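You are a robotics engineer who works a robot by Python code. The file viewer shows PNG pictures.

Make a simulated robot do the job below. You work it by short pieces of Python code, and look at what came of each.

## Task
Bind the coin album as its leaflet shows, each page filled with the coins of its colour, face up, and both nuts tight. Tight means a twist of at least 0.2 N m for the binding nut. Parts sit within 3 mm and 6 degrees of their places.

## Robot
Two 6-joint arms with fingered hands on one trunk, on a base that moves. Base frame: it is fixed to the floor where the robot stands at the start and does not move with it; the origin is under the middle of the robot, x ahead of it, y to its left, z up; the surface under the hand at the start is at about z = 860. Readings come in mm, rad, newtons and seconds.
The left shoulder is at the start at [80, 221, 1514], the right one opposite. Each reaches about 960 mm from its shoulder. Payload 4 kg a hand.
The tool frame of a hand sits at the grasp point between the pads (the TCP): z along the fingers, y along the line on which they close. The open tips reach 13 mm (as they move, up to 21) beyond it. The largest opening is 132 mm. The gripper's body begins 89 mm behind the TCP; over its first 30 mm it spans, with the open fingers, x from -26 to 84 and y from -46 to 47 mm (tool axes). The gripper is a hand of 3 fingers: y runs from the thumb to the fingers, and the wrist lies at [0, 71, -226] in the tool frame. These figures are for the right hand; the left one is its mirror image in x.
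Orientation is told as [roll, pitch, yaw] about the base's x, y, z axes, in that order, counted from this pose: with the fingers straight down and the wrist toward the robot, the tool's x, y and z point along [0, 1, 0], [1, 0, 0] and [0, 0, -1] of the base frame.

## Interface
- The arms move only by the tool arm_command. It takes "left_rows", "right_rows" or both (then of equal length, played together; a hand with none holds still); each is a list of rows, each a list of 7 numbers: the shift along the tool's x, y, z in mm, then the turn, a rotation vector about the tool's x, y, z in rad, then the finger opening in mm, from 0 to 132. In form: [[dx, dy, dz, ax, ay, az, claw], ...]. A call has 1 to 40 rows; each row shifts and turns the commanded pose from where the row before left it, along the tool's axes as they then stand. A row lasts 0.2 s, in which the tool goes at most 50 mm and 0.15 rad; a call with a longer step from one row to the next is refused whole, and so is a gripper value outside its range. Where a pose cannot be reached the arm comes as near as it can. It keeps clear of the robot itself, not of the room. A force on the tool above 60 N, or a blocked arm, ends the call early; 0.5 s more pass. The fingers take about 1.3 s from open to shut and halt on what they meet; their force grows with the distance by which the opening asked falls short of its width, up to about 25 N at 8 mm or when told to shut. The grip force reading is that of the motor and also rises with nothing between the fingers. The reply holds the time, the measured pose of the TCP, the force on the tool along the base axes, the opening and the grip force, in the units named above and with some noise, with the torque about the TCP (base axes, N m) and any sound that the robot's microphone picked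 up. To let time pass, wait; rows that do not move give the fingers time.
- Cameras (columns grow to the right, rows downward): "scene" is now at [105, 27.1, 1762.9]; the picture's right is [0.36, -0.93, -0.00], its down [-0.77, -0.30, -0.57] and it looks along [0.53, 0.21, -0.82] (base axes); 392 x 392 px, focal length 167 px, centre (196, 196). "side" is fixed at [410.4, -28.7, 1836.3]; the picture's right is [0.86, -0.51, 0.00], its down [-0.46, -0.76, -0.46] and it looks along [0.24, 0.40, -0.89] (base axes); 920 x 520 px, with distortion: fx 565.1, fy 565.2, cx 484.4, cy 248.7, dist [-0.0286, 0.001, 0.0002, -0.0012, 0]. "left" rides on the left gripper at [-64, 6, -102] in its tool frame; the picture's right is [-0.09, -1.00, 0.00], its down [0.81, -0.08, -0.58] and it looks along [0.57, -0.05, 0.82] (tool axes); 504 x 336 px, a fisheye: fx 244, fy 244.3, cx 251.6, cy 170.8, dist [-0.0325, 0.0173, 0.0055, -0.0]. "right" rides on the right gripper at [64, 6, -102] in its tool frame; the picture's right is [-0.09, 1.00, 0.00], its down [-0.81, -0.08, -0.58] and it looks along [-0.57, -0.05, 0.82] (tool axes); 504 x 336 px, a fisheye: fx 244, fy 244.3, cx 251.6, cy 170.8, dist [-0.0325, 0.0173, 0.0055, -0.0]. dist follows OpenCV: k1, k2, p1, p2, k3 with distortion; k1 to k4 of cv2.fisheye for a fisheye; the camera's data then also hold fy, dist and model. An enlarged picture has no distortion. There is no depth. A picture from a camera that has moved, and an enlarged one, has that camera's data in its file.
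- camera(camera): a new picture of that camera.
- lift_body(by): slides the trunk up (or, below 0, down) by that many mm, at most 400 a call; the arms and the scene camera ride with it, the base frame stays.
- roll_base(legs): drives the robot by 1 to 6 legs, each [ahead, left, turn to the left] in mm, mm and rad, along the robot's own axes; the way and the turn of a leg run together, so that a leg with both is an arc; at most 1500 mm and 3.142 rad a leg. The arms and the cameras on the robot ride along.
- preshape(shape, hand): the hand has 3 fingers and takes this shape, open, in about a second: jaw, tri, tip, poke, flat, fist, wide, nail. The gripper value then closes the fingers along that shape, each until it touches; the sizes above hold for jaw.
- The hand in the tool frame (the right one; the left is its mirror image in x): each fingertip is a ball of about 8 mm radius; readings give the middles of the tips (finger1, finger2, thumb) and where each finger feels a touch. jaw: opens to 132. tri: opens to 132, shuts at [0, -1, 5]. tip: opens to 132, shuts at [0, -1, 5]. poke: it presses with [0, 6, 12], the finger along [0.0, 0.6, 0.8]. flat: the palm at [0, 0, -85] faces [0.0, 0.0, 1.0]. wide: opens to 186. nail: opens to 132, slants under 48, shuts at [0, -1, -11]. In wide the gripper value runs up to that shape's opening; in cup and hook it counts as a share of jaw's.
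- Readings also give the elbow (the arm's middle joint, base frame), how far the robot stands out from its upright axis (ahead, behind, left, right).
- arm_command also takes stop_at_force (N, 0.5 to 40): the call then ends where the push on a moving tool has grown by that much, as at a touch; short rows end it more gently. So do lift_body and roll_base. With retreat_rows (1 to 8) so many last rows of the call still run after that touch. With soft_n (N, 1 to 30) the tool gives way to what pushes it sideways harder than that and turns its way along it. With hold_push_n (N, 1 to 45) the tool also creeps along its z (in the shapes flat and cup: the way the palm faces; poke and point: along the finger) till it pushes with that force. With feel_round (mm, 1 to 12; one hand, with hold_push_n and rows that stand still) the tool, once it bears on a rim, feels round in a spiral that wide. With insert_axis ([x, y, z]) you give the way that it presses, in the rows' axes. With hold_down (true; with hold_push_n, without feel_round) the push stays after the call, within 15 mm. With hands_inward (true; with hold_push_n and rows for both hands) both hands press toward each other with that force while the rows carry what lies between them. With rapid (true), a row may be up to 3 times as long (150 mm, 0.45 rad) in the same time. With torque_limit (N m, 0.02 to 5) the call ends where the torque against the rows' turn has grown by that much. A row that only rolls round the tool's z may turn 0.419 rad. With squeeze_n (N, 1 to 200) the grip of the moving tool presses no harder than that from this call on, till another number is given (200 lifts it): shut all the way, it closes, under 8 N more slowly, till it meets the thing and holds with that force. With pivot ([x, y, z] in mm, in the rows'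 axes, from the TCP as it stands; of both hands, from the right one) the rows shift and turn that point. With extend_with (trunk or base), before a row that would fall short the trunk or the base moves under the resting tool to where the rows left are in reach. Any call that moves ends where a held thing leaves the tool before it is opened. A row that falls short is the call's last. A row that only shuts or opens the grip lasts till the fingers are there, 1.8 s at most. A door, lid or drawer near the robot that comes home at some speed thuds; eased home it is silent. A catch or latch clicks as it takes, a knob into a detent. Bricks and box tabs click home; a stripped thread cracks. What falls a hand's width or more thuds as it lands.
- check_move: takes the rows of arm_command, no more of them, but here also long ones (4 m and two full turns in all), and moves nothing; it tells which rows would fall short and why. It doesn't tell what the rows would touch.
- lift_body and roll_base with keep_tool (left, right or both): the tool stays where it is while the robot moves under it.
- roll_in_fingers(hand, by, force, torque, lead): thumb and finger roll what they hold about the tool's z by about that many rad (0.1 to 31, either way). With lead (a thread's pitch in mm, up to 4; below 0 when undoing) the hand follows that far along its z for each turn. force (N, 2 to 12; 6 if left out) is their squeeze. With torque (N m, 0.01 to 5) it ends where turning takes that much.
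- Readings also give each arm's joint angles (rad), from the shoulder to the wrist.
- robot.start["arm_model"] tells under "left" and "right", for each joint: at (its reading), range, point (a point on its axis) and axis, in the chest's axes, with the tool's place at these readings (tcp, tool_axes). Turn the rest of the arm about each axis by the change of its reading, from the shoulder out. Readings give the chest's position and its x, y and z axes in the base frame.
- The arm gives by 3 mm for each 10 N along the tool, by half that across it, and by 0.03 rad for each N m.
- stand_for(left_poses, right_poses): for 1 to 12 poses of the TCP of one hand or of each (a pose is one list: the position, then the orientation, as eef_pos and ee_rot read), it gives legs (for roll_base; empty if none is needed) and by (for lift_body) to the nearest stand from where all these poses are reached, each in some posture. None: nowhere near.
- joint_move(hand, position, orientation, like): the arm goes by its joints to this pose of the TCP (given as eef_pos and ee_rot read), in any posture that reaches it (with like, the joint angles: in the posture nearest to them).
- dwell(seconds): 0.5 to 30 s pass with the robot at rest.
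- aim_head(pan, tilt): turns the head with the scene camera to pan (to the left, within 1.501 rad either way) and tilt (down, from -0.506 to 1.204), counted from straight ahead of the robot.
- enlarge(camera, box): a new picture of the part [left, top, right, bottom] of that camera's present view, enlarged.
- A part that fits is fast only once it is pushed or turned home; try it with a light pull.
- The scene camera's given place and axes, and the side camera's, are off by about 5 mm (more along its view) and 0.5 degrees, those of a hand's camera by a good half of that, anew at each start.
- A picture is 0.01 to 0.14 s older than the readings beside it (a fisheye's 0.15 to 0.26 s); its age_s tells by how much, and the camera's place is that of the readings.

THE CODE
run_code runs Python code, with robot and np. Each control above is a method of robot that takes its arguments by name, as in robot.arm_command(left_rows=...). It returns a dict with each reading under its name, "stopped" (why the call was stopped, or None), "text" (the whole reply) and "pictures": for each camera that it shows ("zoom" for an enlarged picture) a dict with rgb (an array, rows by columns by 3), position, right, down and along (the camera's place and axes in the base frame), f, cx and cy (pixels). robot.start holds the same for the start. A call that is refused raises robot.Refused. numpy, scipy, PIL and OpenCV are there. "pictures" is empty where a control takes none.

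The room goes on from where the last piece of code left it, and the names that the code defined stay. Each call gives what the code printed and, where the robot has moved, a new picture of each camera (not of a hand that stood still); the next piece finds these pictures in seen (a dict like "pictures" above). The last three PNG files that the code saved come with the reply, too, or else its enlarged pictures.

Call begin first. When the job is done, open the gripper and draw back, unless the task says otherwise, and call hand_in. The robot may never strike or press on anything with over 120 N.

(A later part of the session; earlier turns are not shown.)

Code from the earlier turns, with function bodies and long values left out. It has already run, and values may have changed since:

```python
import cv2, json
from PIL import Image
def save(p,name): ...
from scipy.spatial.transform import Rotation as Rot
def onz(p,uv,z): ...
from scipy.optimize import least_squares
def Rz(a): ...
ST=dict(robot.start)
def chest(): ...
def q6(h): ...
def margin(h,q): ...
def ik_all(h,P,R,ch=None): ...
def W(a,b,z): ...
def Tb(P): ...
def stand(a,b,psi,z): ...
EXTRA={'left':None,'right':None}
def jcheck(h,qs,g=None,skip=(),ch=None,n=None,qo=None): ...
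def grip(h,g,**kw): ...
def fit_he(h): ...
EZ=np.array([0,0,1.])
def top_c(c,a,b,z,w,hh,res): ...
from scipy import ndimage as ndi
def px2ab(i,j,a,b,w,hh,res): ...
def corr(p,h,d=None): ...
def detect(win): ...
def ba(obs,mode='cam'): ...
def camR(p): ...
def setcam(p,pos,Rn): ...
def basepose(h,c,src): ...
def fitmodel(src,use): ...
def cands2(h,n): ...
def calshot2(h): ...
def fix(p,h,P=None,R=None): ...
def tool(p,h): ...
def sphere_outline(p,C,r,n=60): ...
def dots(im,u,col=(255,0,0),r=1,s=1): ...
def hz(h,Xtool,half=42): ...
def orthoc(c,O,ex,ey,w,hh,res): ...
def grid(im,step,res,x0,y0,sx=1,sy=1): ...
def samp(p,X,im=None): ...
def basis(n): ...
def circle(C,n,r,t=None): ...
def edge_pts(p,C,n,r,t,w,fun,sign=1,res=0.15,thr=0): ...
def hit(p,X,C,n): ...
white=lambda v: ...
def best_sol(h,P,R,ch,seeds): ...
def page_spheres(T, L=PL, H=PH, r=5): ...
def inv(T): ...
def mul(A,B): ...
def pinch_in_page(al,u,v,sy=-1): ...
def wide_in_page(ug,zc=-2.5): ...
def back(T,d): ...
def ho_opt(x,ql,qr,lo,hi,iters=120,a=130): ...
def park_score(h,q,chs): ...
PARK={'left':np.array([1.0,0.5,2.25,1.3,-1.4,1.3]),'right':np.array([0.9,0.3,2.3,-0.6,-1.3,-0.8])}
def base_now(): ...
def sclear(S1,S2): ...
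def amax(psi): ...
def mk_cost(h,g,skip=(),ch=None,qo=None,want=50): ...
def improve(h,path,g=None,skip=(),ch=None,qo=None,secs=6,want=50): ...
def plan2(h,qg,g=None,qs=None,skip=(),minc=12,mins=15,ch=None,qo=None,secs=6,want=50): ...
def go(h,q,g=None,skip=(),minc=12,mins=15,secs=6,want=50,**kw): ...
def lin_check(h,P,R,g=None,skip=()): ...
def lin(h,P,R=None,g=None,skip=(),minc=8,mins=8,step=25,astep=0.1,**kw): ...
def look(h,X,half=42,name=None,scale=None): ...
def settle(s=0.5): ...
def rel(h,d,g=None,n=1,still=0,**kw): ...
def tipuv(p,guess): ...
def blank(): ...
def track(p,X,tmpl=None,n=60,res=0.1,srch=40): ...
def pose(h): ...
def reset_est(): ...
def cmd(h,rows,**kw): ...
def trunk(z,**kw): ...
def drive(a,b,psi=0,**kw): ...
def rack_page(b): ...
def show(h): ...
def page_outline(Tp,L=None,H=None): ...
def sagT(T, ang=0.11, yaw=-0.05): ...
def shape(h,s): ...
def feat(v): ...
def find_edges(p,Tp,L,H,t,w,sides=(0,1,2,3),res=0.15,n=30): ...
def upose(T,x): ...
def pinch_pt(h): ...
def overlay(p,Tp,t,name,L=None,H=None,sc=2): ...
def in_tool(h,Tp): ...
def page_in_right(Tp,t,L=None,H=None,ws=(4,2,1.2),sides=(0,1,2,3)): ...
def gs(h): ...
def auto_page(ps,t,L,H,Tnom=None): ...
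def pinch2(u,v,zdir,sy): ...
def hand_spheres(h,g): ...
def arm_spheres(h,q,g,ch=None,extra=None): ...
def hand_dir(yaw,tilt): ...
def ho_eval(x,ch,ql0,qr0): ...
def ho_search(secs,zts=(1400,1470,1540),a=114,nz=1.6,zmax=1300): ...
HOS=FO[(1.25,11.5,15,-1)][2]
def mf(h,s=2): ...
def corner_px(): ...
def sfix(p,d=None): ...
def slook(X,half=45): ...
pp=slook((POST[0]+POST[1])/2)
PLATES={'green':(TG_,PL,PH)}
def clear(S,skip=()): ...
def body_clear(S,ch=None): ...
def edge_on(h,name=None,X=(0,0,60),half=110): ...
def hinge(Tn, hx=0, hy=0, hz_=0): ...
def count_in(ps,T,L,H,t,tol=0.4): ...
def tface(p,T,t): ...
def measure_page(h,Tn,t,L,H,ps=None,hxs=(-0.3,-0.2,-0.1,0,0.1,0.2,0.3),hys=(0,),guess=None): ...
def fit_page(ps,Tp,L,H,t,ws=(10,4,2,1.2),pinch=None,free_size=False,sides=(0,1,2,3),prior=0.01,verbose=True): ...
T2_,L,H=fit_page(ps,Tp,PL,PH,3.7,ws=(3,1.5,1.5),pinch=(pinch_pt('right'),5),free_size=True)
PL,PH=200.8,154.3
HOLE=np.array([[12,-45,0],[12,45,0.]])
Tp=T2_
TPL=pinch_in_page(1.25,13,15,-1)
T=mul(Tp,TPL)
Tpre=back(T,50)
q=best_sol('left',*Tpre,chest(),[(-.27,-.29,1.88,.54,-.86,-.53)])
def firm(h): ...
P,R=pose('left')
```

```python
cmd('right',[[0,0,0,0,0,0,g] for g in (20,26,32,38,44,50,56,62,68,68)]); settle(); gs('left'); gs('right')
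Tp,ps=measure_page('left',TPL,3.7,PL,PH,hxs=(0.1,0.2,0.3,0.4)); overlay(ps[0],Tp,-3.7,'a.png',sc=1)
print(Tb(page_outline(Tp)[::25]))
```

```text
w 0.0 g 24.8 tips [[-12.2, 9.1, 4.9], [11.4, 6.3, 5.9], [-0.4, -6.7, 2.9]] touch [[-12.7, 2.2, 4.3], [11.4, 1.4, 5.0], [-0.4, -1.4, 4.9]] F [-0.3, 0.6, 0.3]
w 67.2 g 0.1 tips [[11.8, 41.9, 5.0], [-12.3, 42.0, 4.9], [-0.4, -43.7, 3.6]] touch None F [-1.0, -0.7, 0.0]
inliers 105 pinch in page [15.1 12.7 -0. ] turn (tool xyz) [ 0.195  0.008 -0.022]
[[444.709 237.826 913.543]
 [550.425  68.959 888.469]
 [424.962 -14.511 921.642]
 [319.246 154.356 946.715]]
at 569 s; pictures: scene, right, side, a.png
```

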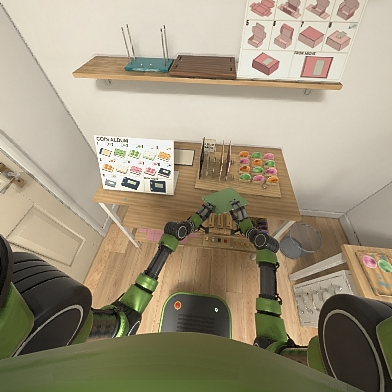

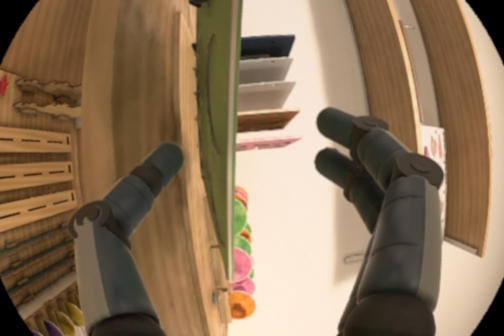

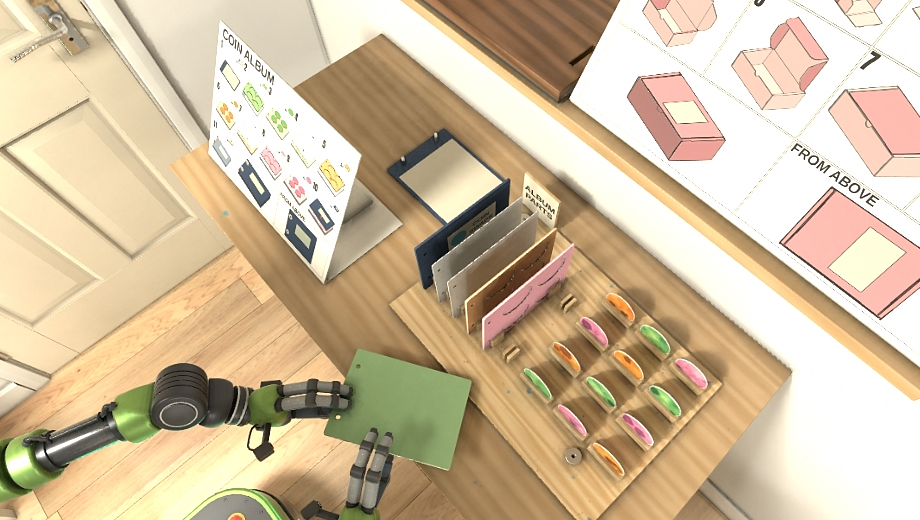

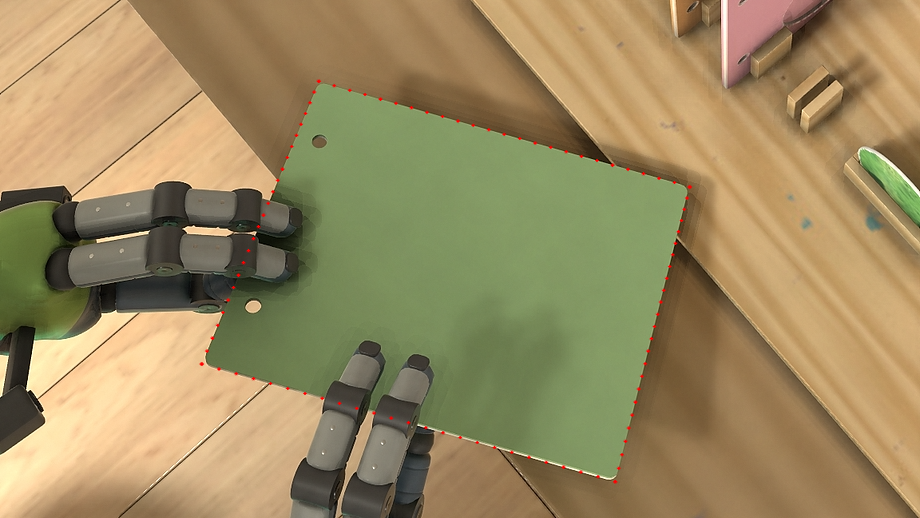

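```python
PLATES['held']=(Tp,PL,PH)
lin('right',*back(pose('right'),45),skip=('held',),minc=5)
PLATES.clear()
def held_spheres(Tn,hxs=(-0.2,0,0.2),L=None,H=None,r=6):
    return np.vstack([page_spheres(hinge(Tn,hx),L or PL,H or PH,r)[::1] for hx in hxs])
EXTRA['left']=held_spheres(TPL,(0.2,))
lin('left',pose('left')[0]+[0,0,190],mins=5,minc=5,step=20)
grip('right',30); go('right',PARK['right'])
drive(-20,210)
EXTRA['left']=held_spheres(TPL,(-0.2,0.2))
print(go('left',HOS[0][4],step=22,astep=0.07)); settle(); gs('left')
```

```text
base (array([ -17.841,  210.291, 1399.803]), np.float64(-0.0022805147026791206)) [-64.6, 201.6, 0.219] None
path clearances [44, 50, 83]
((41.1, 'rack'), 229.5, 0.33)
w 0.0 g 24.7 tips [[-12.5, 6.2, 4.0], [12.0, 5.7, 5.6], [-0.4, -8.0, 4.9]] touch [[-12.1, 1.8, 3.8], [10.4, 1.0, 4.7], [0.2, -2.0, 3.2]] F [0.2, 0.4, -0.2]
at 591 s; pictures: scene, right, left, side
```

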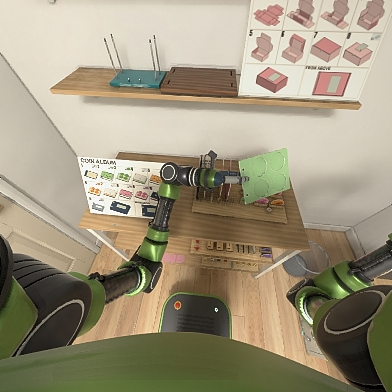

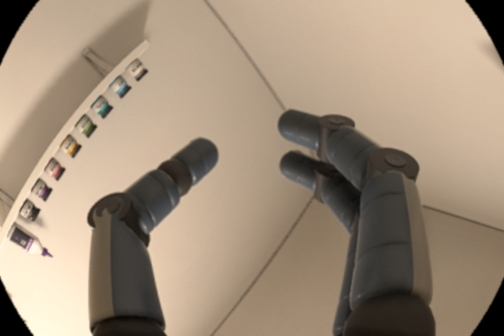

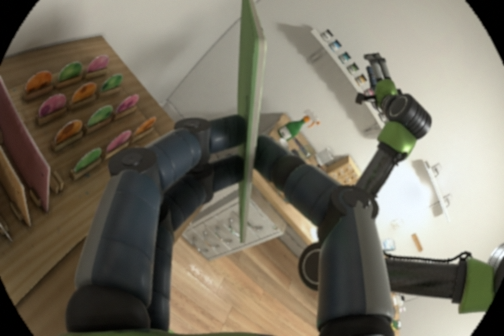

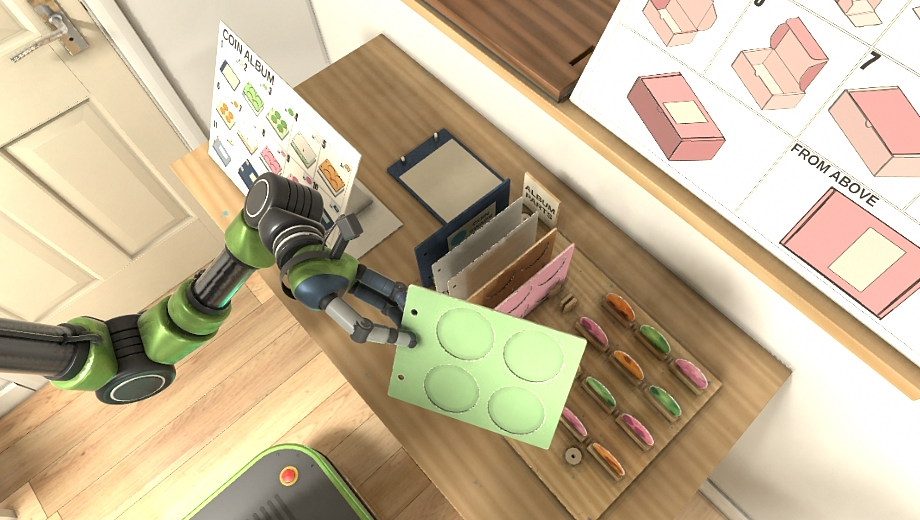

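```python
print(clear(arm_spheres('left',q6('left'),0,stand(112,210,0,1400),EXTRA['left'])))
drive(110,210)
POST=[onz(sfix(pp),np.array(u)/1.4,888.6)[0] for u in([517.5,468.5],[781,279])]; print(Tb(np.array(POST)),np.linalg.norm(POST[0]-POST[1]))
def thread_pose(Tn,theta,rho,hinge_ang,zp=None,zhole=None,posts=None,split=0.3):
    # Tn: tool in the page frame (no droop). theta: page pitch along the fingers, rho: roll (spine down). returns tool pose, page pose
    posts=posts or POST; zd=Tn[1][:,2]; xd=Tn[1][:,0]
    g=np.tan(theta)*zd+np.tan(rho)*xd; ang=np.arctan(np.linalg.norm(g)); ax=np.cross([0,0,1],g/np.linalg.norm(g))
    Rp=Rot.from_rotvec(ax*ang).as_matrix(); d=Rp@[0,1,0]; w=posts[1]-posts[0]
    Rp=Rz(np.arctan2(w[1],w[0])-np.arctan2(d[1],d[0]))@Rp
    o=posts[1]-Rp@HOLE[1]; miss=(posts[0]-(o+Rp@HOLE[0]))*[1,1,0]; o=o+miss*split
    pin=Tn[0]+zd*4.3
    o[2]+= (zp-(o+Rp@pin)[2]) if zp is not None else (zhole-(o+Rp@HOLE[1])[2])
    Tp=(o,Rp); return mul(Tp,inv(hinge(Tn,hinge_ang))),Tp
D=np.radians
for ps_ in(22,24,26,28,30,32):
    Tn=pinch2(112,-65,(-np.sin(D(ps_)),np.cos(D(ps_))),1); o=[]
    for th,rho,phi,zp in((13,7,1.5,990),(13,7,1.5,935),(13.5,7,2,920),(12.5,7,10,911),(10,8,17,903),(8,8,22,897)):
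        T,Tq=thread_pose(Tn,D(th),D(rho),D(th-phi),zp=zp); q=best_sol('right',*T,chest(),[(0,0.2,2,0,-1,0)]); S=arm_spheres('right',q,0)
        o.append((clear(S,('table','album','leafbase')),round((S[:,2]-S[:,3]).min()-860)))
    print(ps_,o)
print(q.round(2),Tb(T[1][:,2]),Tb(T[1][:,0]),Tb(Tq[0]+HOLE@Tq[1].T))
```

```text
(52.6, 'shelf')
base (array([ 106.379,  210.303, 1401.105]), np.float64(0.0010923532514789669)) [57.2, 230.4, 0.231] None
[[765.934 509.025 888.6  ]
 [856.303 508.393 888.6  ]] 90.37153655989754
22 [((16.9, 'leaflet'), 76), ((18.4, 'leaflet'), 21), ((16.1, 'leaflet'), 7), ((7.6, 'leaflet'), 5), ((-3.3, 'leaflet'), 4), ((-11.5, 'leaflet'), 3)]
24 [((22.7, 'leaflet'), 76), ((23.9, 'leaflet'), 21), ((22.1, 'leaflet'), 7), ((13.0, 'leaflet'), 5), ((1.4, 'leaflet'), 4), ((-7.2, 'leaflet'), 3)]
26 [((28.5, 'leaflet'), 76), ((20.4, 'rack'), 21), ((19.9, 'rack'), 7), ((18.6, 'leaflet'), 5), ((6.4, 'leaflet'), 4), ((-2.5, 'leaflet'), 3)]
28 [((24.8, 'rack'), 76), ((13.0, 'rack'), 21), ((12.5, 'rack'), 7), ((13.8, 'rack'), 5), ((11.6, 'leaflet'), 4), ((2.4, 'leaflet'), 3)]
30 [((18.7, 'rack'), 76), ((5.8, 'rack'), 21), ((5.2, 'rack'), 7), ((6.5, 'rack'), 5), ((14.9, 'rack'), 4), ((7.5, 'leaflet'), 3)]
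32 [((13.1, 'rack'), 76), ((-1.1, 'rack'), 21), ((-1.7, 'rack'), 7), ((-0.8, 'rack'), 5), ((8.0, 'rack'), 4), ((12.7, 'leaflet'), 3)]
[-0.71  0.38  1.24 -0.21 -1.16  0.15] [ 0.811  0.453 -0.371] [-0.531  0.836 -0.138] [[766.254 509.023 877.101]
 [856.166 508.394 873.154]]
at 593 s; pictures: scene, right, left, side
```

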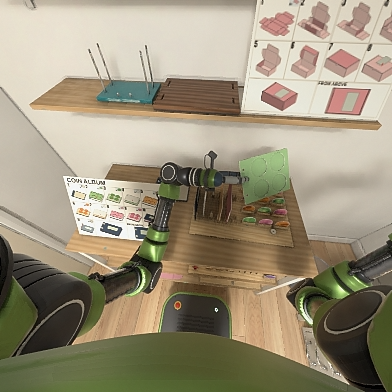

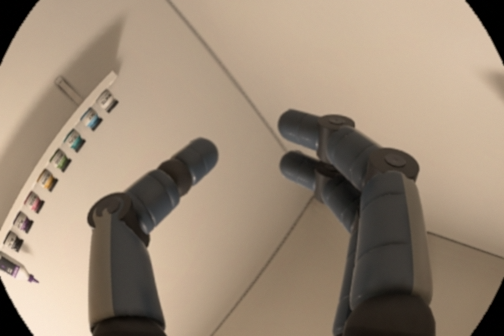

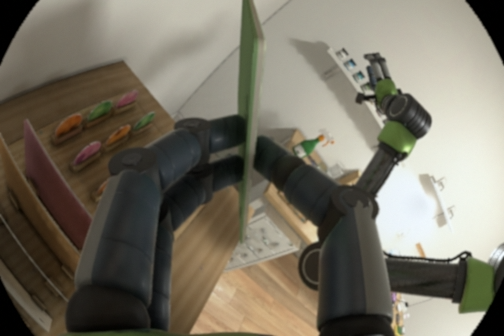

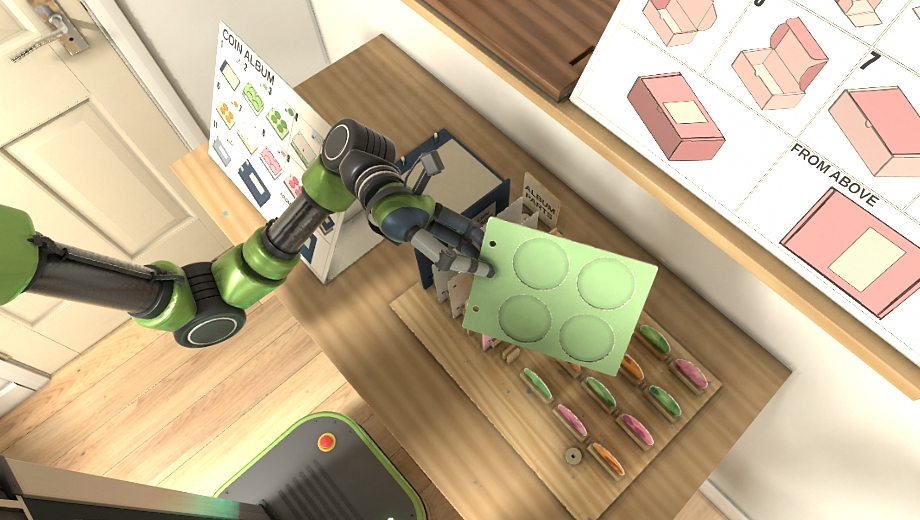

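```python
TPR=pinch2(112,-64,(-np.sin(D(28)),np.cos(D(28))),1)
Tp,ps=measure_page('left',TPL,3.7,PL,PH); overlay(ps[0],Tp,3.7,'a.png',sc=1)
EXTRA['left']=None; PLATES['held']=(Tp,PL,PH)
T=mul(Tp,TPR); Tpre=back(T,55); q=best_sol('right',*Tpre,chest(),[HOS[0][5]]); print(q.round(2),margin('right',q))
print(go('right',q,minc=15,want=40)); settle()
print(lin('right',*back(T,22),skip=('held',),step=10)); settle()
overlay(look('right',pose('right')[0],90),Tp,0,'b.png',sc=1.6)
```

```text
inliers 109 pinch in page [15.1 13.6 -0. ] turn (tool xyz) [-0.048  0.043 -0.058]
[ 0.67 -0.04  1.69  1.67 -1.51 -1.84] 0.49427145434944153
path clearances [160, 103, 37, 27]
((27.4, 'held'), 152.1, 0.26)
((88.3, 'coins'), 121.4, 0.53)
at 602 s; pictures: scene, right, side, a.png, b.png
```

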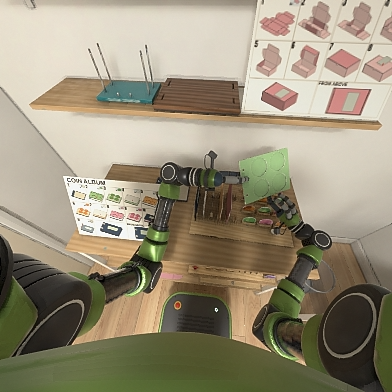

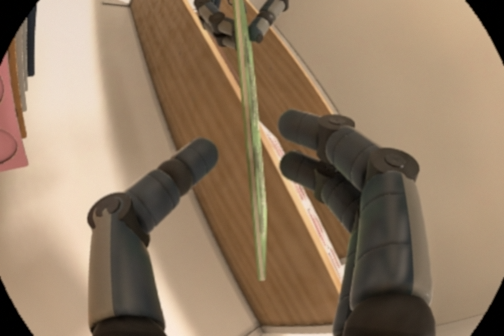

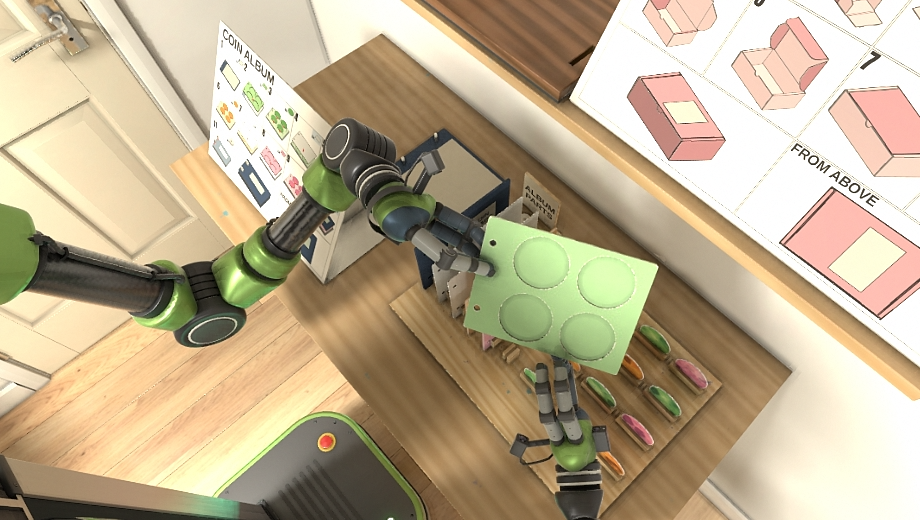

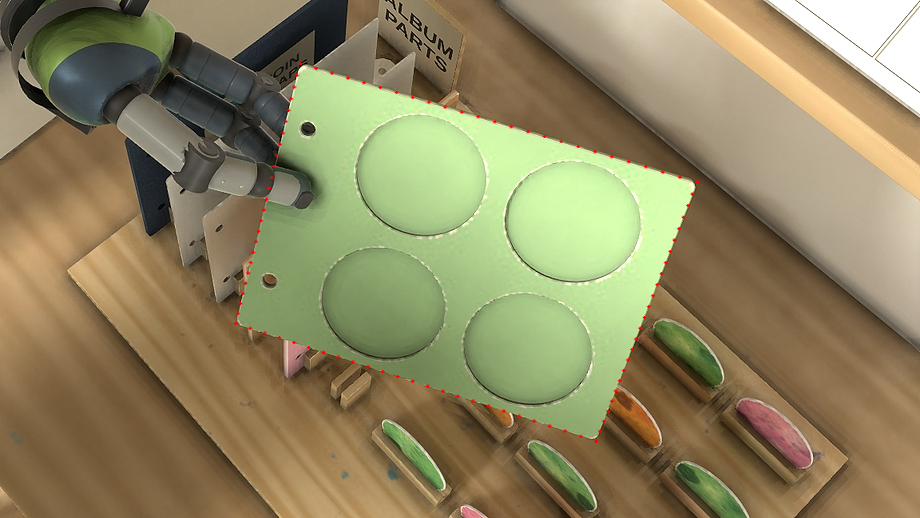

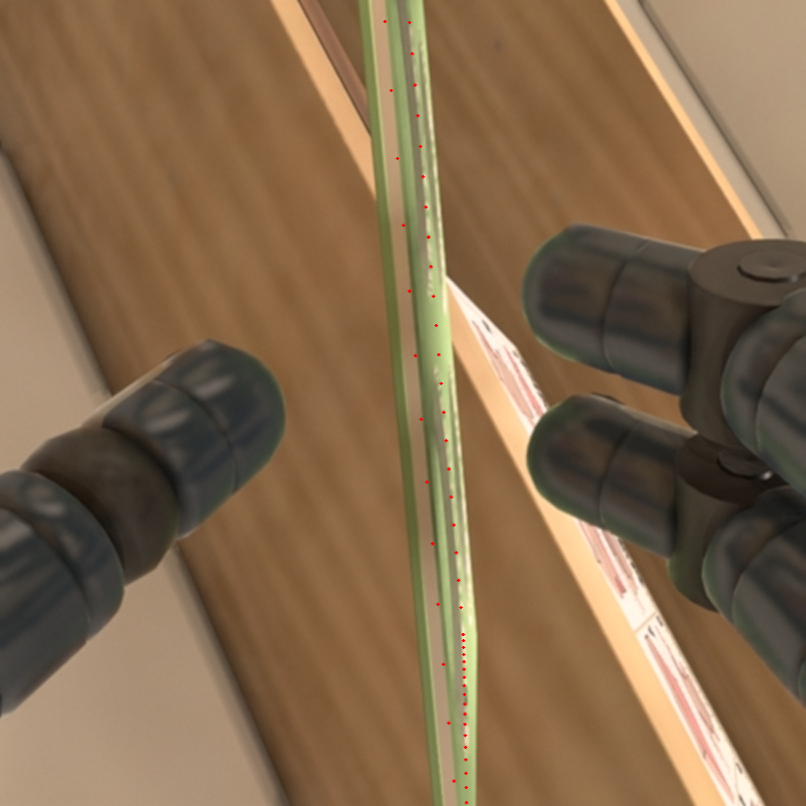

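```python
def takeover(T):
    print(lin('right',*T,skip=('held',),step=8,stop_at_force=2)); grip('right',0); settle(); gs('right'); gs('left')
    assert firm('right')
    cmd('left',[[0,0,0,0,0,0,g] for g in (6,6,10,14,18,24,30,36,44,52,60,60)]); settle(); gs('left'); gs('right')
    assert firm('right')
takeover(T)
PLATES.clear(); lin('left',*back(pose('left'),50),step=12); settle()
Tp,ps=measure_page('right',TPR,3.7,PL,PH,hxs=(0,0.1,0.2)); overlay(ps[0],Tp,3.7,'a.png',sc=1)
```

```text
((101.7, 'coins'), 101.8, 0.59)
w 1.4 g 25.1 tips [[11.9, 8.9, 3.8], [-12.1, 9.6, 6.0], [-0.2, -6.5, 2.4]] touch [[11.1, 3.9, 4.8], [-11.9, 3.9, 5.1], [-0.1, 0.7, 3.5]] F [-0.4, 2.0, 1.3]
w 0.0 g 25.2 tips [[-12.3, 8.2, 4.4], [11.7, 6.9, 4.8], [0.3, -7.2, 4.1]] touch [[-11.6, 2.8, 5.1], [10.8, 2.7, 5.3], [-0.3, -1.6, 4.6]] F [0.4, -2.2, -1.2]
w 59.5 g 0.1 tips [[-11.9, 37.7, 4.5], [11.6, 39.0, 5.3], [0.7, -39.7, 4.3]] touch None F [-0.8, 0.5, -0.6]
w 1.5 g 24.4 tips [[11.9, 8.9, 3.8], [-11.4, 9.9, 3.9], [-0.2, -6.5, 2.4]] touch [[11.9, 3.5, 3.9], [-10.7, 5.1, 4.1], [0.2, -0.1, 3.9]] F [0.5, 0.2, 1.3]
inliers 94 pinch in page [110.2 -62.5  -0.1] turn (tool xyz) [ 0.128 -0.003  0.028]
at 614 s; pictures: scene, right, left, side, a.png
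```

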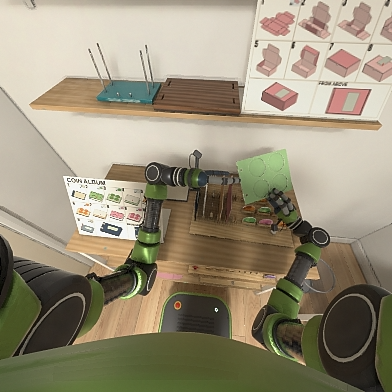

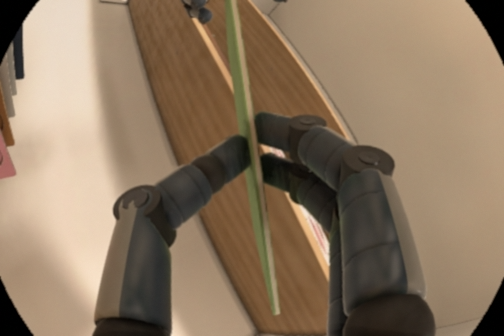

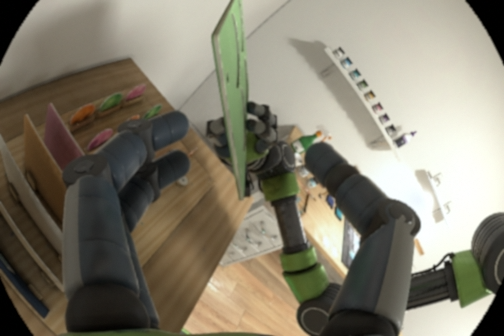

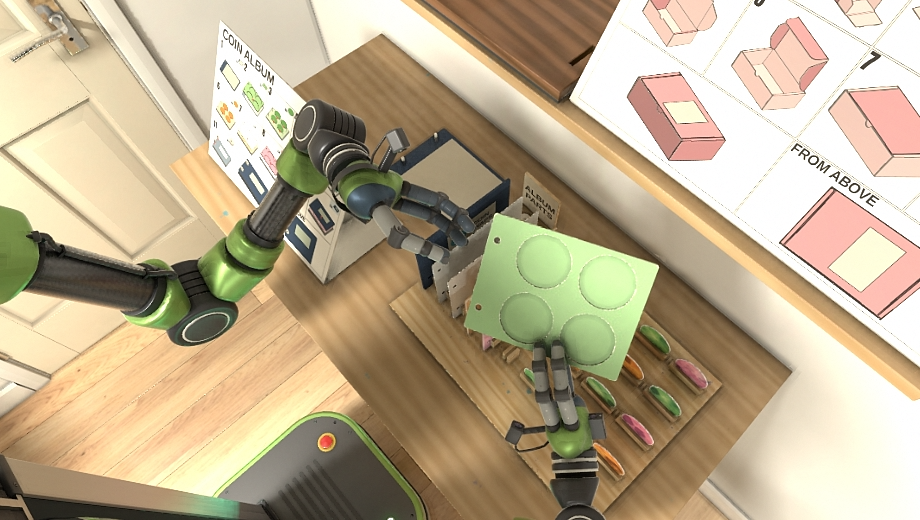

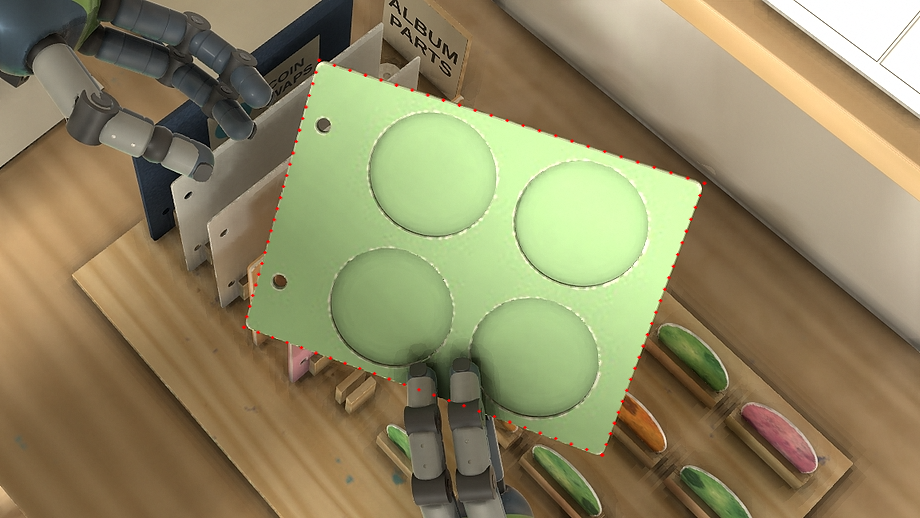

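```python
def pinch_tool(h):
    t=np.array(ST[h+'_fingertips']); a=(t[:2].mean(0)+t[2])/2+[0,0.4,0]
    if firm(h): u=np.array(ST[h+'_touch']); a=(a+(u[:2].mean(0)+u[2])/2)/2
    return np.array([0,a[1],4.0])
def pinch_pt(h):
    P,R=pose(h); return P+R@pinch_tool(h)
EXTRA['right']=held_spheres(TPR,(0.1,0.25))
grip('left',30); go('left',PARK['left'])
def tn_now(h,Tp):
    # tool in the page frame with the droop taken out; also the droop
    Tt=inv(in_tool(h,Tp)); z=Tt[1][:,2]; c=(pinch_pt(h)-Tp[0])@Tp[1]
    return pinch2(c[0],c[1],z[:2],1), float(np.arctan2(z[2],np.linalg.norm(z[:2])))
Tn,dr=tn_now('right',Tp); print(Tn[0],np.degrees(np.arctan2(-Tn[1][0,2],Tn[1][1,2])),dr)
Thi,_=thread_pose(Tn,D(13),D(7),D(11.5),zp=1085); qhi=best_sol('right',*Thi,chest(),[(-.7,0.3,1.6,-.2,-1.2,0)]); print(qhi.round(2),clear(arm_spheres('right',qhi,0,None,EXTRA['right'])))
print(go('right',qhi,step=22,astep=0.07,secs=10)); settle(); gs('right')
Tp,ps=measure_page('right',Tn,3.7,PL,PH,hxs=(0.1,0.2,0.3)); overlay(ps[0],Tp,3.7,'a.png',sc=1)
```

```text
path clearances [24, 46, 47]
[112.487 -66.965   0.   ] 28.379659686194326 0.12619403278775915
[-0.72  0.32  1.67 -0.25 -1.17  0.14] (-7.6, 'leaflet')
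Traceback (most recent call last):
  File "code96", line 16, in <module>
    print(go('right',qhi,step=22,astep=0.07,secs=10)); settle(); gs('right')
          ~~^^^^^^^^^^^^^^^^^^^^^^^^^^^^^^^^^^^^^^^^
  File "code40", line 35, in go
    return jgo(h,plan2(h,q,g,skip=skip,minc=minc,mins=mins,secs=secs,want=want),g,skip,minc=minc-5,mins=mins-5,**kw)
                 ~~~~~^^^^^^^^^^^^^^^^^^^^^^^^^^^^^^^^^^^^^^^^^^^^^^^^^^^^^^^^^
  File "code40", line 29, in plan2
    p=plan(h,qg,g,qs,skip=skip,minc=minc,mins=mins,ch=ch,qo=qo)
  File "code18", line 20, in plan
    if not valid(qg): raise Exception('goal invalid %s'%(clear(arm_spheres(h,qg,g,kw.get('ch'),EXTRA[h]),kw.get('skip',())),))
                      ^^^^^^^^^^^^^^^^^^^^^^^^^^^^^^^^^^^^^^^^^^^^^^^^^^^^^^^^^^^^^^^^^^^^^^^^^^^^^^^^^^^^^^^^^^^^^^^^^^^^^^^^
Exception: goal invalid (-7.6, 'leaflet')
at 621 s; pictures: scene, left, side
```

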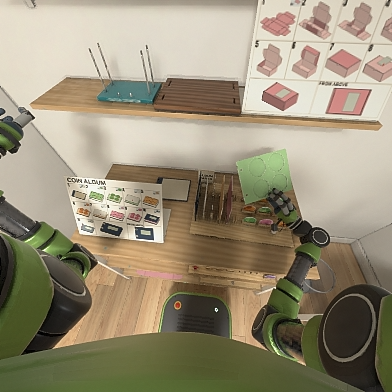

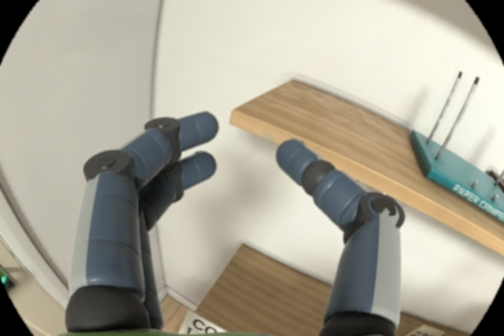

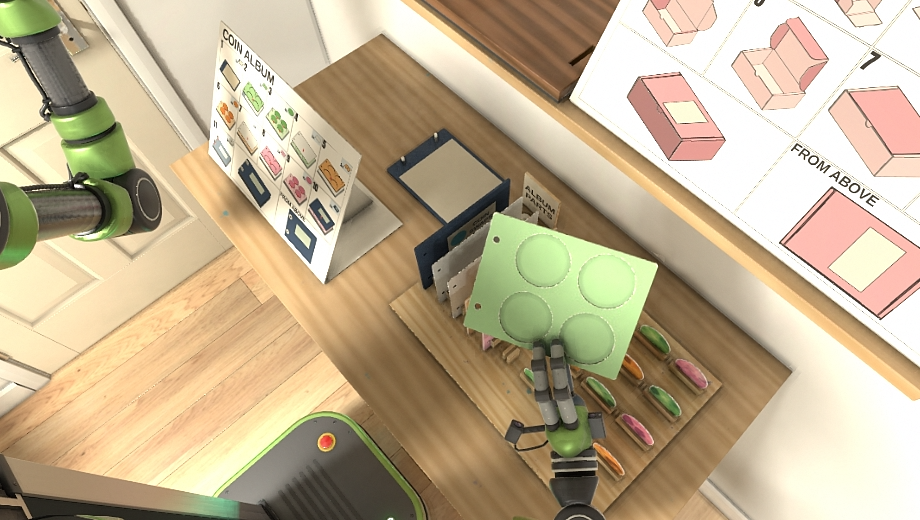

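```python
for zp in(965,990,1010):
    Thi,_=thread_pose(Tn,D(13),D(7),D(11.5),zp=zp); 
    for da in (0,20,40):
        q=best_sol('right',Thi[0]+W(da,10*da/40,0),Thi[1],chest(),[(-.7,0.3,1.6,-.2,-1.2,0)]); print(zp,da,clear(arm_spheres('right',q,0,None,EXTRA['right'])))
Thi,_=thread_pose(Tn,D(13),D(7),D(11.5),zp=1005)
way=[(Thi[0]+W(*d),Thi[1]) for d in((45,-70,120),(45,-5,70),(20,0,25),(0,0,0))]
qw=[best_sol('right',*T_,chest(),[(-.7,0.3,1.6,-.2,-1.2,0)]) for T_ in way]
for a_,b_ in zip(qw[:-1],qw[1:]): print(jcheck('right',[a_,b_]))
```

```text
965 0 (12.6, 'rack')
965 20 (4.5, 'rack')
965 40 (5.5, 'rack')
990 0 (23.3, 'rack')
990 20 (16.6, 'rack')
990 40 (15.7, 'rack')
1010 0 (28.8, 'leaflet')
1010 20 (31.3, 'rack')
1010 40 (23.9, 'leaflet')
((28.1, 'leaflet'), 298.3, 0.75)
((33.8, 'leaflet'), 274.1, 0.91)
((31.2, 'leaflet'), 261.7, 1.0)
at 621 s; pictures: none, as the robot has not moved
```

```python
print(go('right',qw[0],step=22,astep=0.07,secs=8))
for T_ in way[1:]: lin('right',*T_,step=10,stop_at_force=4); assert not ST['stopped']
settle(); gs('right')
Tp,ps=measure_page('right',Tn,3.7,PL,PH,hxs=(0.1,0.2,0.3)); overlay(ps[0],Tp,3.7,'a.png',sc=1.3)
```

```text
path clearances [59, 58, 51, 48, 40]
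((35.3, 'leaflet'), 343.3, 0.58)
w 0.6 g 25.5 tips [[11.6, 9.1, 4.8], [-12.6, 8.3, 4.1], [-0.5, -6.6, 3.9]] touch [[12.4, 3.2, 3.8], [-10.6, 3.1, 4.1], [0.2, -1.2, 3.7]] F [0.4, 0.1, -0.5]
inliers 91 pinch in page [109.2 -62.3  -0. ] turn (tool xyz) [0.11  0.013 0.021]
at 636 s; pictures: scene, right, side, a.png
```

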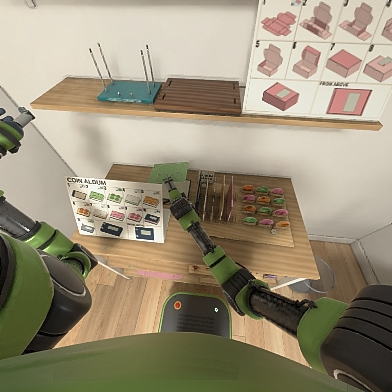

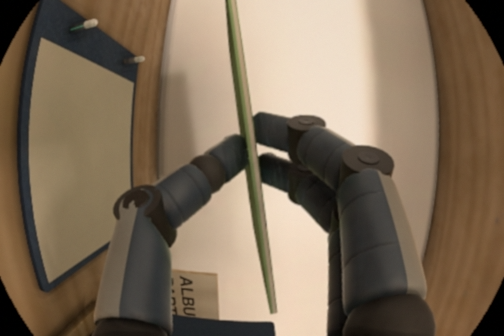

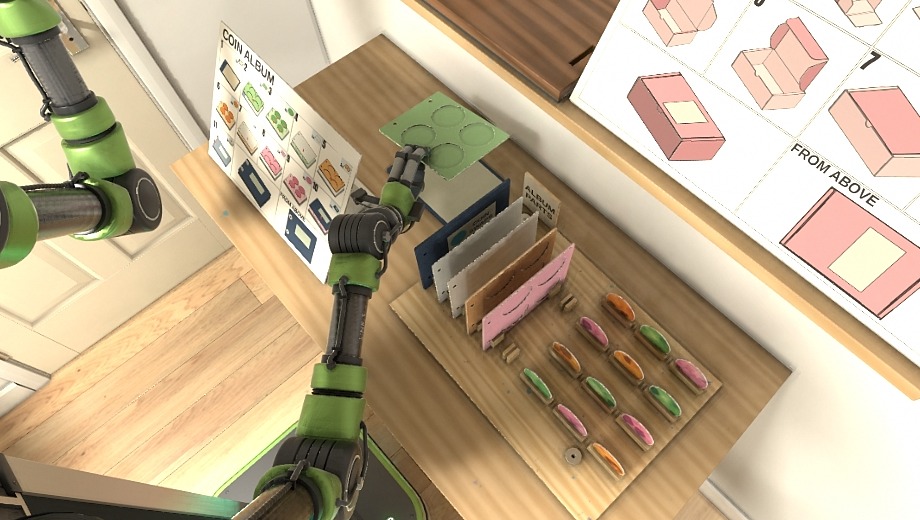

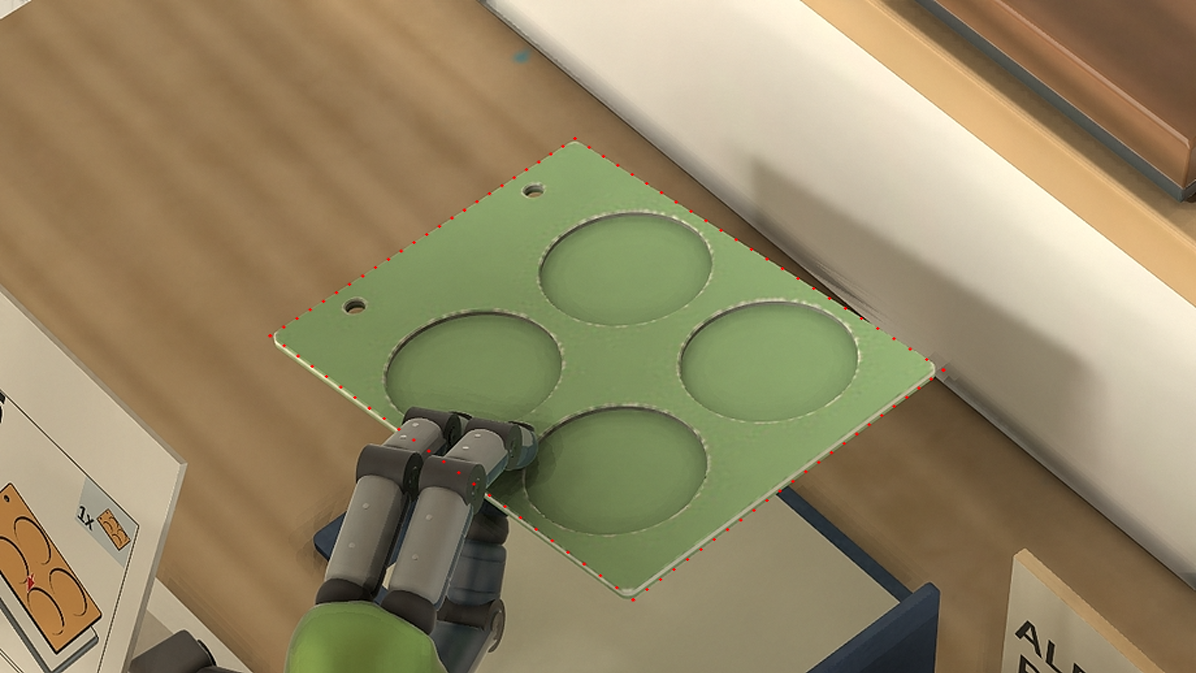

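```python
from scipy.spatial import ConvexHull
def box_pts(L,H,t): return np.array([[u,v,w] for u in(0,L) for v in(-H/2,H/2) for w in(-t/2,t/2)],float)
def campts(p,X): return (X-p['position'])@np.stack([p['right'],p['down'],p['along']],1)
def pproj(p,X):
    c=campts(p,X); return c[...,:2]/c[...,2:]*p['f']+[p['cx'],p['cy']]
def hull_obs(p,Tp,L,H,t,w,outer,n=36):
    B=box_pts(L,H,t); X=Tp[0]+B@Tp[1].T; U=pproj(p,X); hv=ConvexHull(U).vertices; out=[]; img=feat(p['rgb'].astype(np.float32)).astype(np.float32); cen=U.mean(0)
    for i,j in zip(hv,np.roll(hv,-1)):
        if np.linalg.norm(B[i]-B[j])<50: continue
        s=np.linspace(0.05,0.95,n)[:,None]; Bs=B[i]+(B[j]-B[i])*s; Xs=Tp[0]+Bs@Tp[1].T; u=pproj(p,Xs); dep=campts(p,Xs)[:,2]
        d=(U[j]-U[i]); d/=np.linalg.norm(d); nn=np.array([d[1],-d[0]]); nn*=np.sign(nn@(U[i]-cen))
        for k in range(n):
            wp=max(w*p['f']/dep[k],2.5); rr=np.arange(-wp-4,wp+4,0.25); uu=u[k]+rr[:,None]*nn-0.5
            if uu.min()<1 or uu[:,0].max()>img.shape[1]-2 or uu[:,1].max()>img.shape[0]-2: continue
            v=np.mean([np.stack([ndi.map_coordinates(img[...,c],[(uu+d*o)[:,1],(uu+d*o)[:,0]],order=1,mode='nearest') for c in range(4)],1) for o in(-1.5,0,1.5)],0)
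            g=np.linalg.norm(ndi.gaussian_filter1d(v,3,axis=0,order=1,mode='nearest'),axis=1); g[:16]=0; g[-16:]=0
            if g.max()<0.003: continue
            pk=[m for m in range(17,len(g)-17) if g[m]>=g[m-1] and g[m]>g[m+1] and g[m]>=(0.45 if outer else 0.999)*g.max()]
            if pk: out.append((Bs[k],u[k]+rr[pk[-1]]*nn,nn,dep[k]/p['f']))
    return [np.array(x) for x in zip(*out)] if out else None
def fit_hull(ps,Tp,L,H,t,ws=((4,True),(2.5,True),(1.2,False),(1.0,False)),pinch=None,prior=0.02,verbose=True):
    for w,outer in ws:
        E=[(p,hull_obs(p,Tp,L,H,t,w,outer)) for p in ps]; E=[e for e in E if e[1] is not None]; fs=max(0.25,w/6)
        def raw(x):
            T=upose(Tp,x); return [((pproj(p,T[0]+B@T[1].T)-u)*nn).sum(1)*sc_ for p,(B,u,nn,sc_) in E]
        def res(x):
            T=upose(Tp,x); o=np.concatenate(raw(x)); o=np.sign(o)*fs*np.sqrt(np.log1p((o/fs)**2))
            return np.r_[o,0 if pinch is None else (pinch[0]-T[0])@T[1][:,2]*pinch[1],x*prior]
        s=least_squares(res,np.zeros(6)); rr=raw(s.x); Tp=upose(Tp,s.x)
    if verbose: print('hull inliers',[(int((np.abs(r)<0.35).sum()),len(r)) for r in rr])
    return Tp,sum(int((np.abs(r)<0.35).sum()) for r in rr)
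def hull_overlay(p,Tp,L,H,t,sc=1.5,holes=True):
    im=cv2.resize(p['rgb'],None,fx=sc,fy=sc,interpolation=cv2.INTER_CUBIC); B=box_pts(L,H,t); X=Tp[0]+B@Tp[1].T; hv=ConvexHull(pproj(p,X)).vertices
    for i,j in zip(hv,np.roll(hv,-1)):
        m=int(np.linalg.norm(B[i]-B[j])/6)+2; dots(im,pproj(p,np.linspace(X[i],X[j],m)),s=sc)
    return im
def own_view(h): return fix(hz(h,np.array([5,0,30.]),135),h)
def refine(h,Tp,t,L,H):
    ps=[slook(Tp[0]+Tp[1]@[L/2,0,0],52),own_view(h)]
    Tp,n=fit_hull(ps,Tp,L,H,t,pinch=(pinch_pt(h),1)); Tn,dr=tn_now(h,Tp)
    print('pinch in page',((pinch_pt(h)-Tp[0])@Tp[1]).round(1),'turn',Rot.from_matrix(in_tool(h,Tp)[1]@Tn[1]).as_rotvec().round(3),'holes',Tb(Tp[0]+HOLE@Tp[1].T).round(1).tolist()); return Tp,ps
Tp,ps=refine('right',Tp,3.7,PL,PH)
Image.fromarray(hull_overlay(ps[0],Tp,PL,PH,3.7,1.3)).save('a.png'); Image.fromarray(hull_overlay(ps[1],Tp,PL,PH,3.7,1.8)).save('b.png')
```

```text
hull inliers [(115, 129), (121, 121)]
pinch in page [111.1 -62.2   0.1] turn [0.112 0.    0.007] holes [[765.8, 511.3, 988.9], [855.6, 512.4, 982.8]]
at 636 s; pictures: a.png, b.png
```

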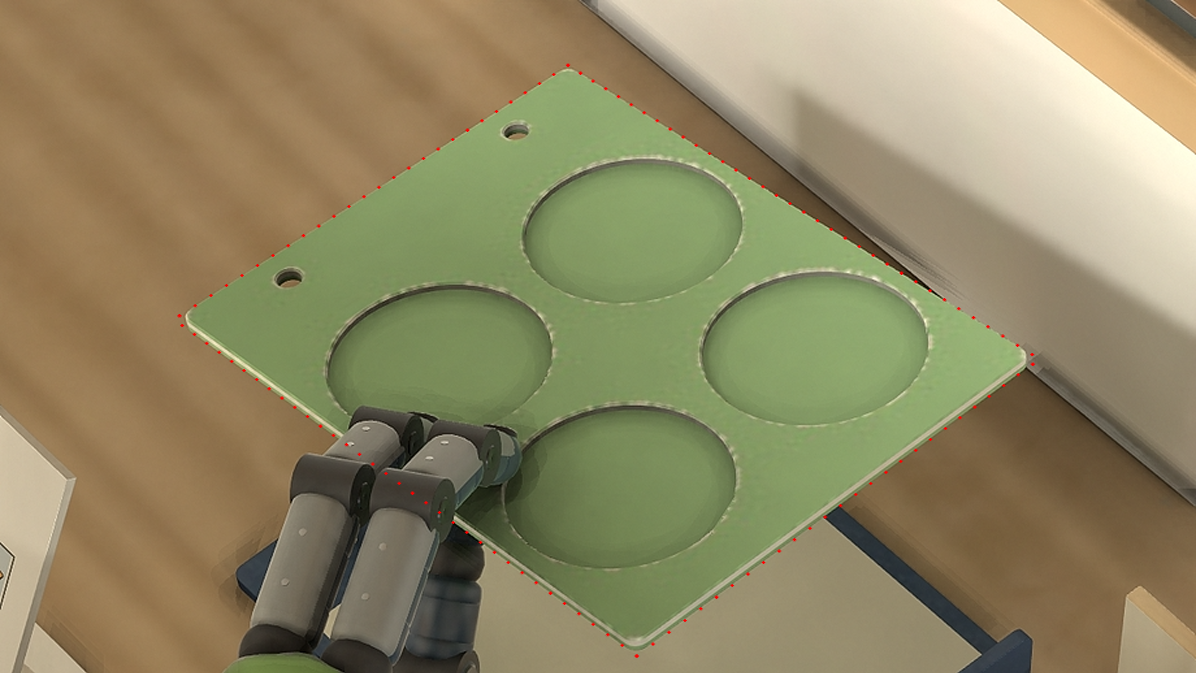

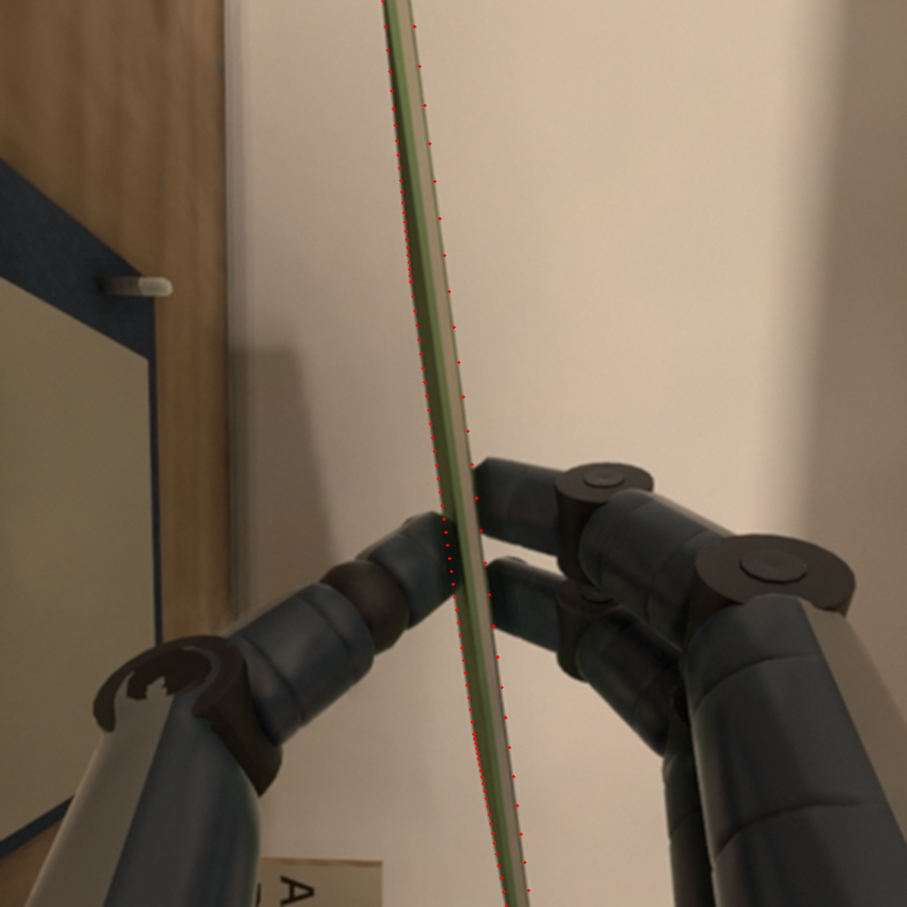

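```python
def aim(Tp,theta,rho,zhole=None,zp=None,split=0.3):
    Tn,dr=tn_now('right',Tp); _,Tq=thread_pose(Tn,D(theta),D(rho),0,zp=zp,zhole=zhole,split=split)
    return mul(Tq,inv(in_tool('right',Tp))),Tq
def carry(h,T,Tp,**kw):
    Tt=in_tool(h,Tp); c=lin(h,*T,**kw); return mul(pose(h),Tt),c
SK=('table','album','leafbase')
T,Tq=aim(Tp,11,7,zhole=925); Tp,c=carry('right',T,Tp,step=8,stop_at_force=3,skip=SK); print(c); settle()
Tp,ps=refine('right',Tp,3.7,PL,PH)
T,Tq=aim(Tp,11,7,zhole=900); Tp,c=carry('right',T,Tp,step=5,stop_at_force=3,skip=SK); print(c); settle()
Tp,ps=refine('right',Tp,3.7,PL,PH); print('want',Tb(Tq[0]+HOLE@Tq[1].T).round(1).tolist())
def post_views(Tp,t,name='a.png'):
    ims=[]
    p=slook((POST[0]+POST[1])/2)
    for j in(0,1):
        u=pproj(p,POST[j]); im=cv2.resize(p['rgb'],None,fx=4,fy=4,interpolation=cv2.INTER_CUBIC)
        dots(im,pproj(p,circle(Tp[0]+Tp[1]@(HOLE[j]+[0,0,t/2]),Tp[1][:,2],3.8)[::4]),s=4); dots(im,pproj(p,circle(POST[j],EZ,2.1)[::6]),(0,0,255),s=4)
        x,y=(u*4).astype(int); ims.append(im[y-170:y+130,x-150:x+150])
    for j in(0,1):
        p=look('right',POST[j],24); im=p['rgb'].copy(); dots(im,pproj(p,circle(POST[j],EZ,2.1)[::6]),(0,0,255)); dots(im,pproj(p,circle(Tp[0]+Tp[1]@(HOLE[j]-[0,0,t/2]),Tp[1][:,2],3.8)[::4])); ims.append(cv2.resize(im,(300,300)))
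    Image.fromarray(np.hstack(ims)).save(name)
post_views(Tp,3.7)
```

```text
((15.8, 'rack'), 260.5, 1.06)
hull inliers [(124, 139), (121, 128)]
pinch in page [112.9 -63.    0.1] turn [0.114 0.    0.008] holes [[766.7, 510.8, 936.0], [856.1, 510.9, 925.7]]
((13.3, 'rack'), 264.8, 1.14)
hull inliers [(114, 128), (122, 128)]
pinch in page [111.  -62.3   0.1] turn [0.116 0.    0.008] holes [[765.0, 507.7, 909.7], [854.4, 506.9, 899.0]]
want [[766.6, 509.0, 910.1], [856.0, 508.4, 900.0]]
at 641 s; pictures: scene, right, side, a.png
```

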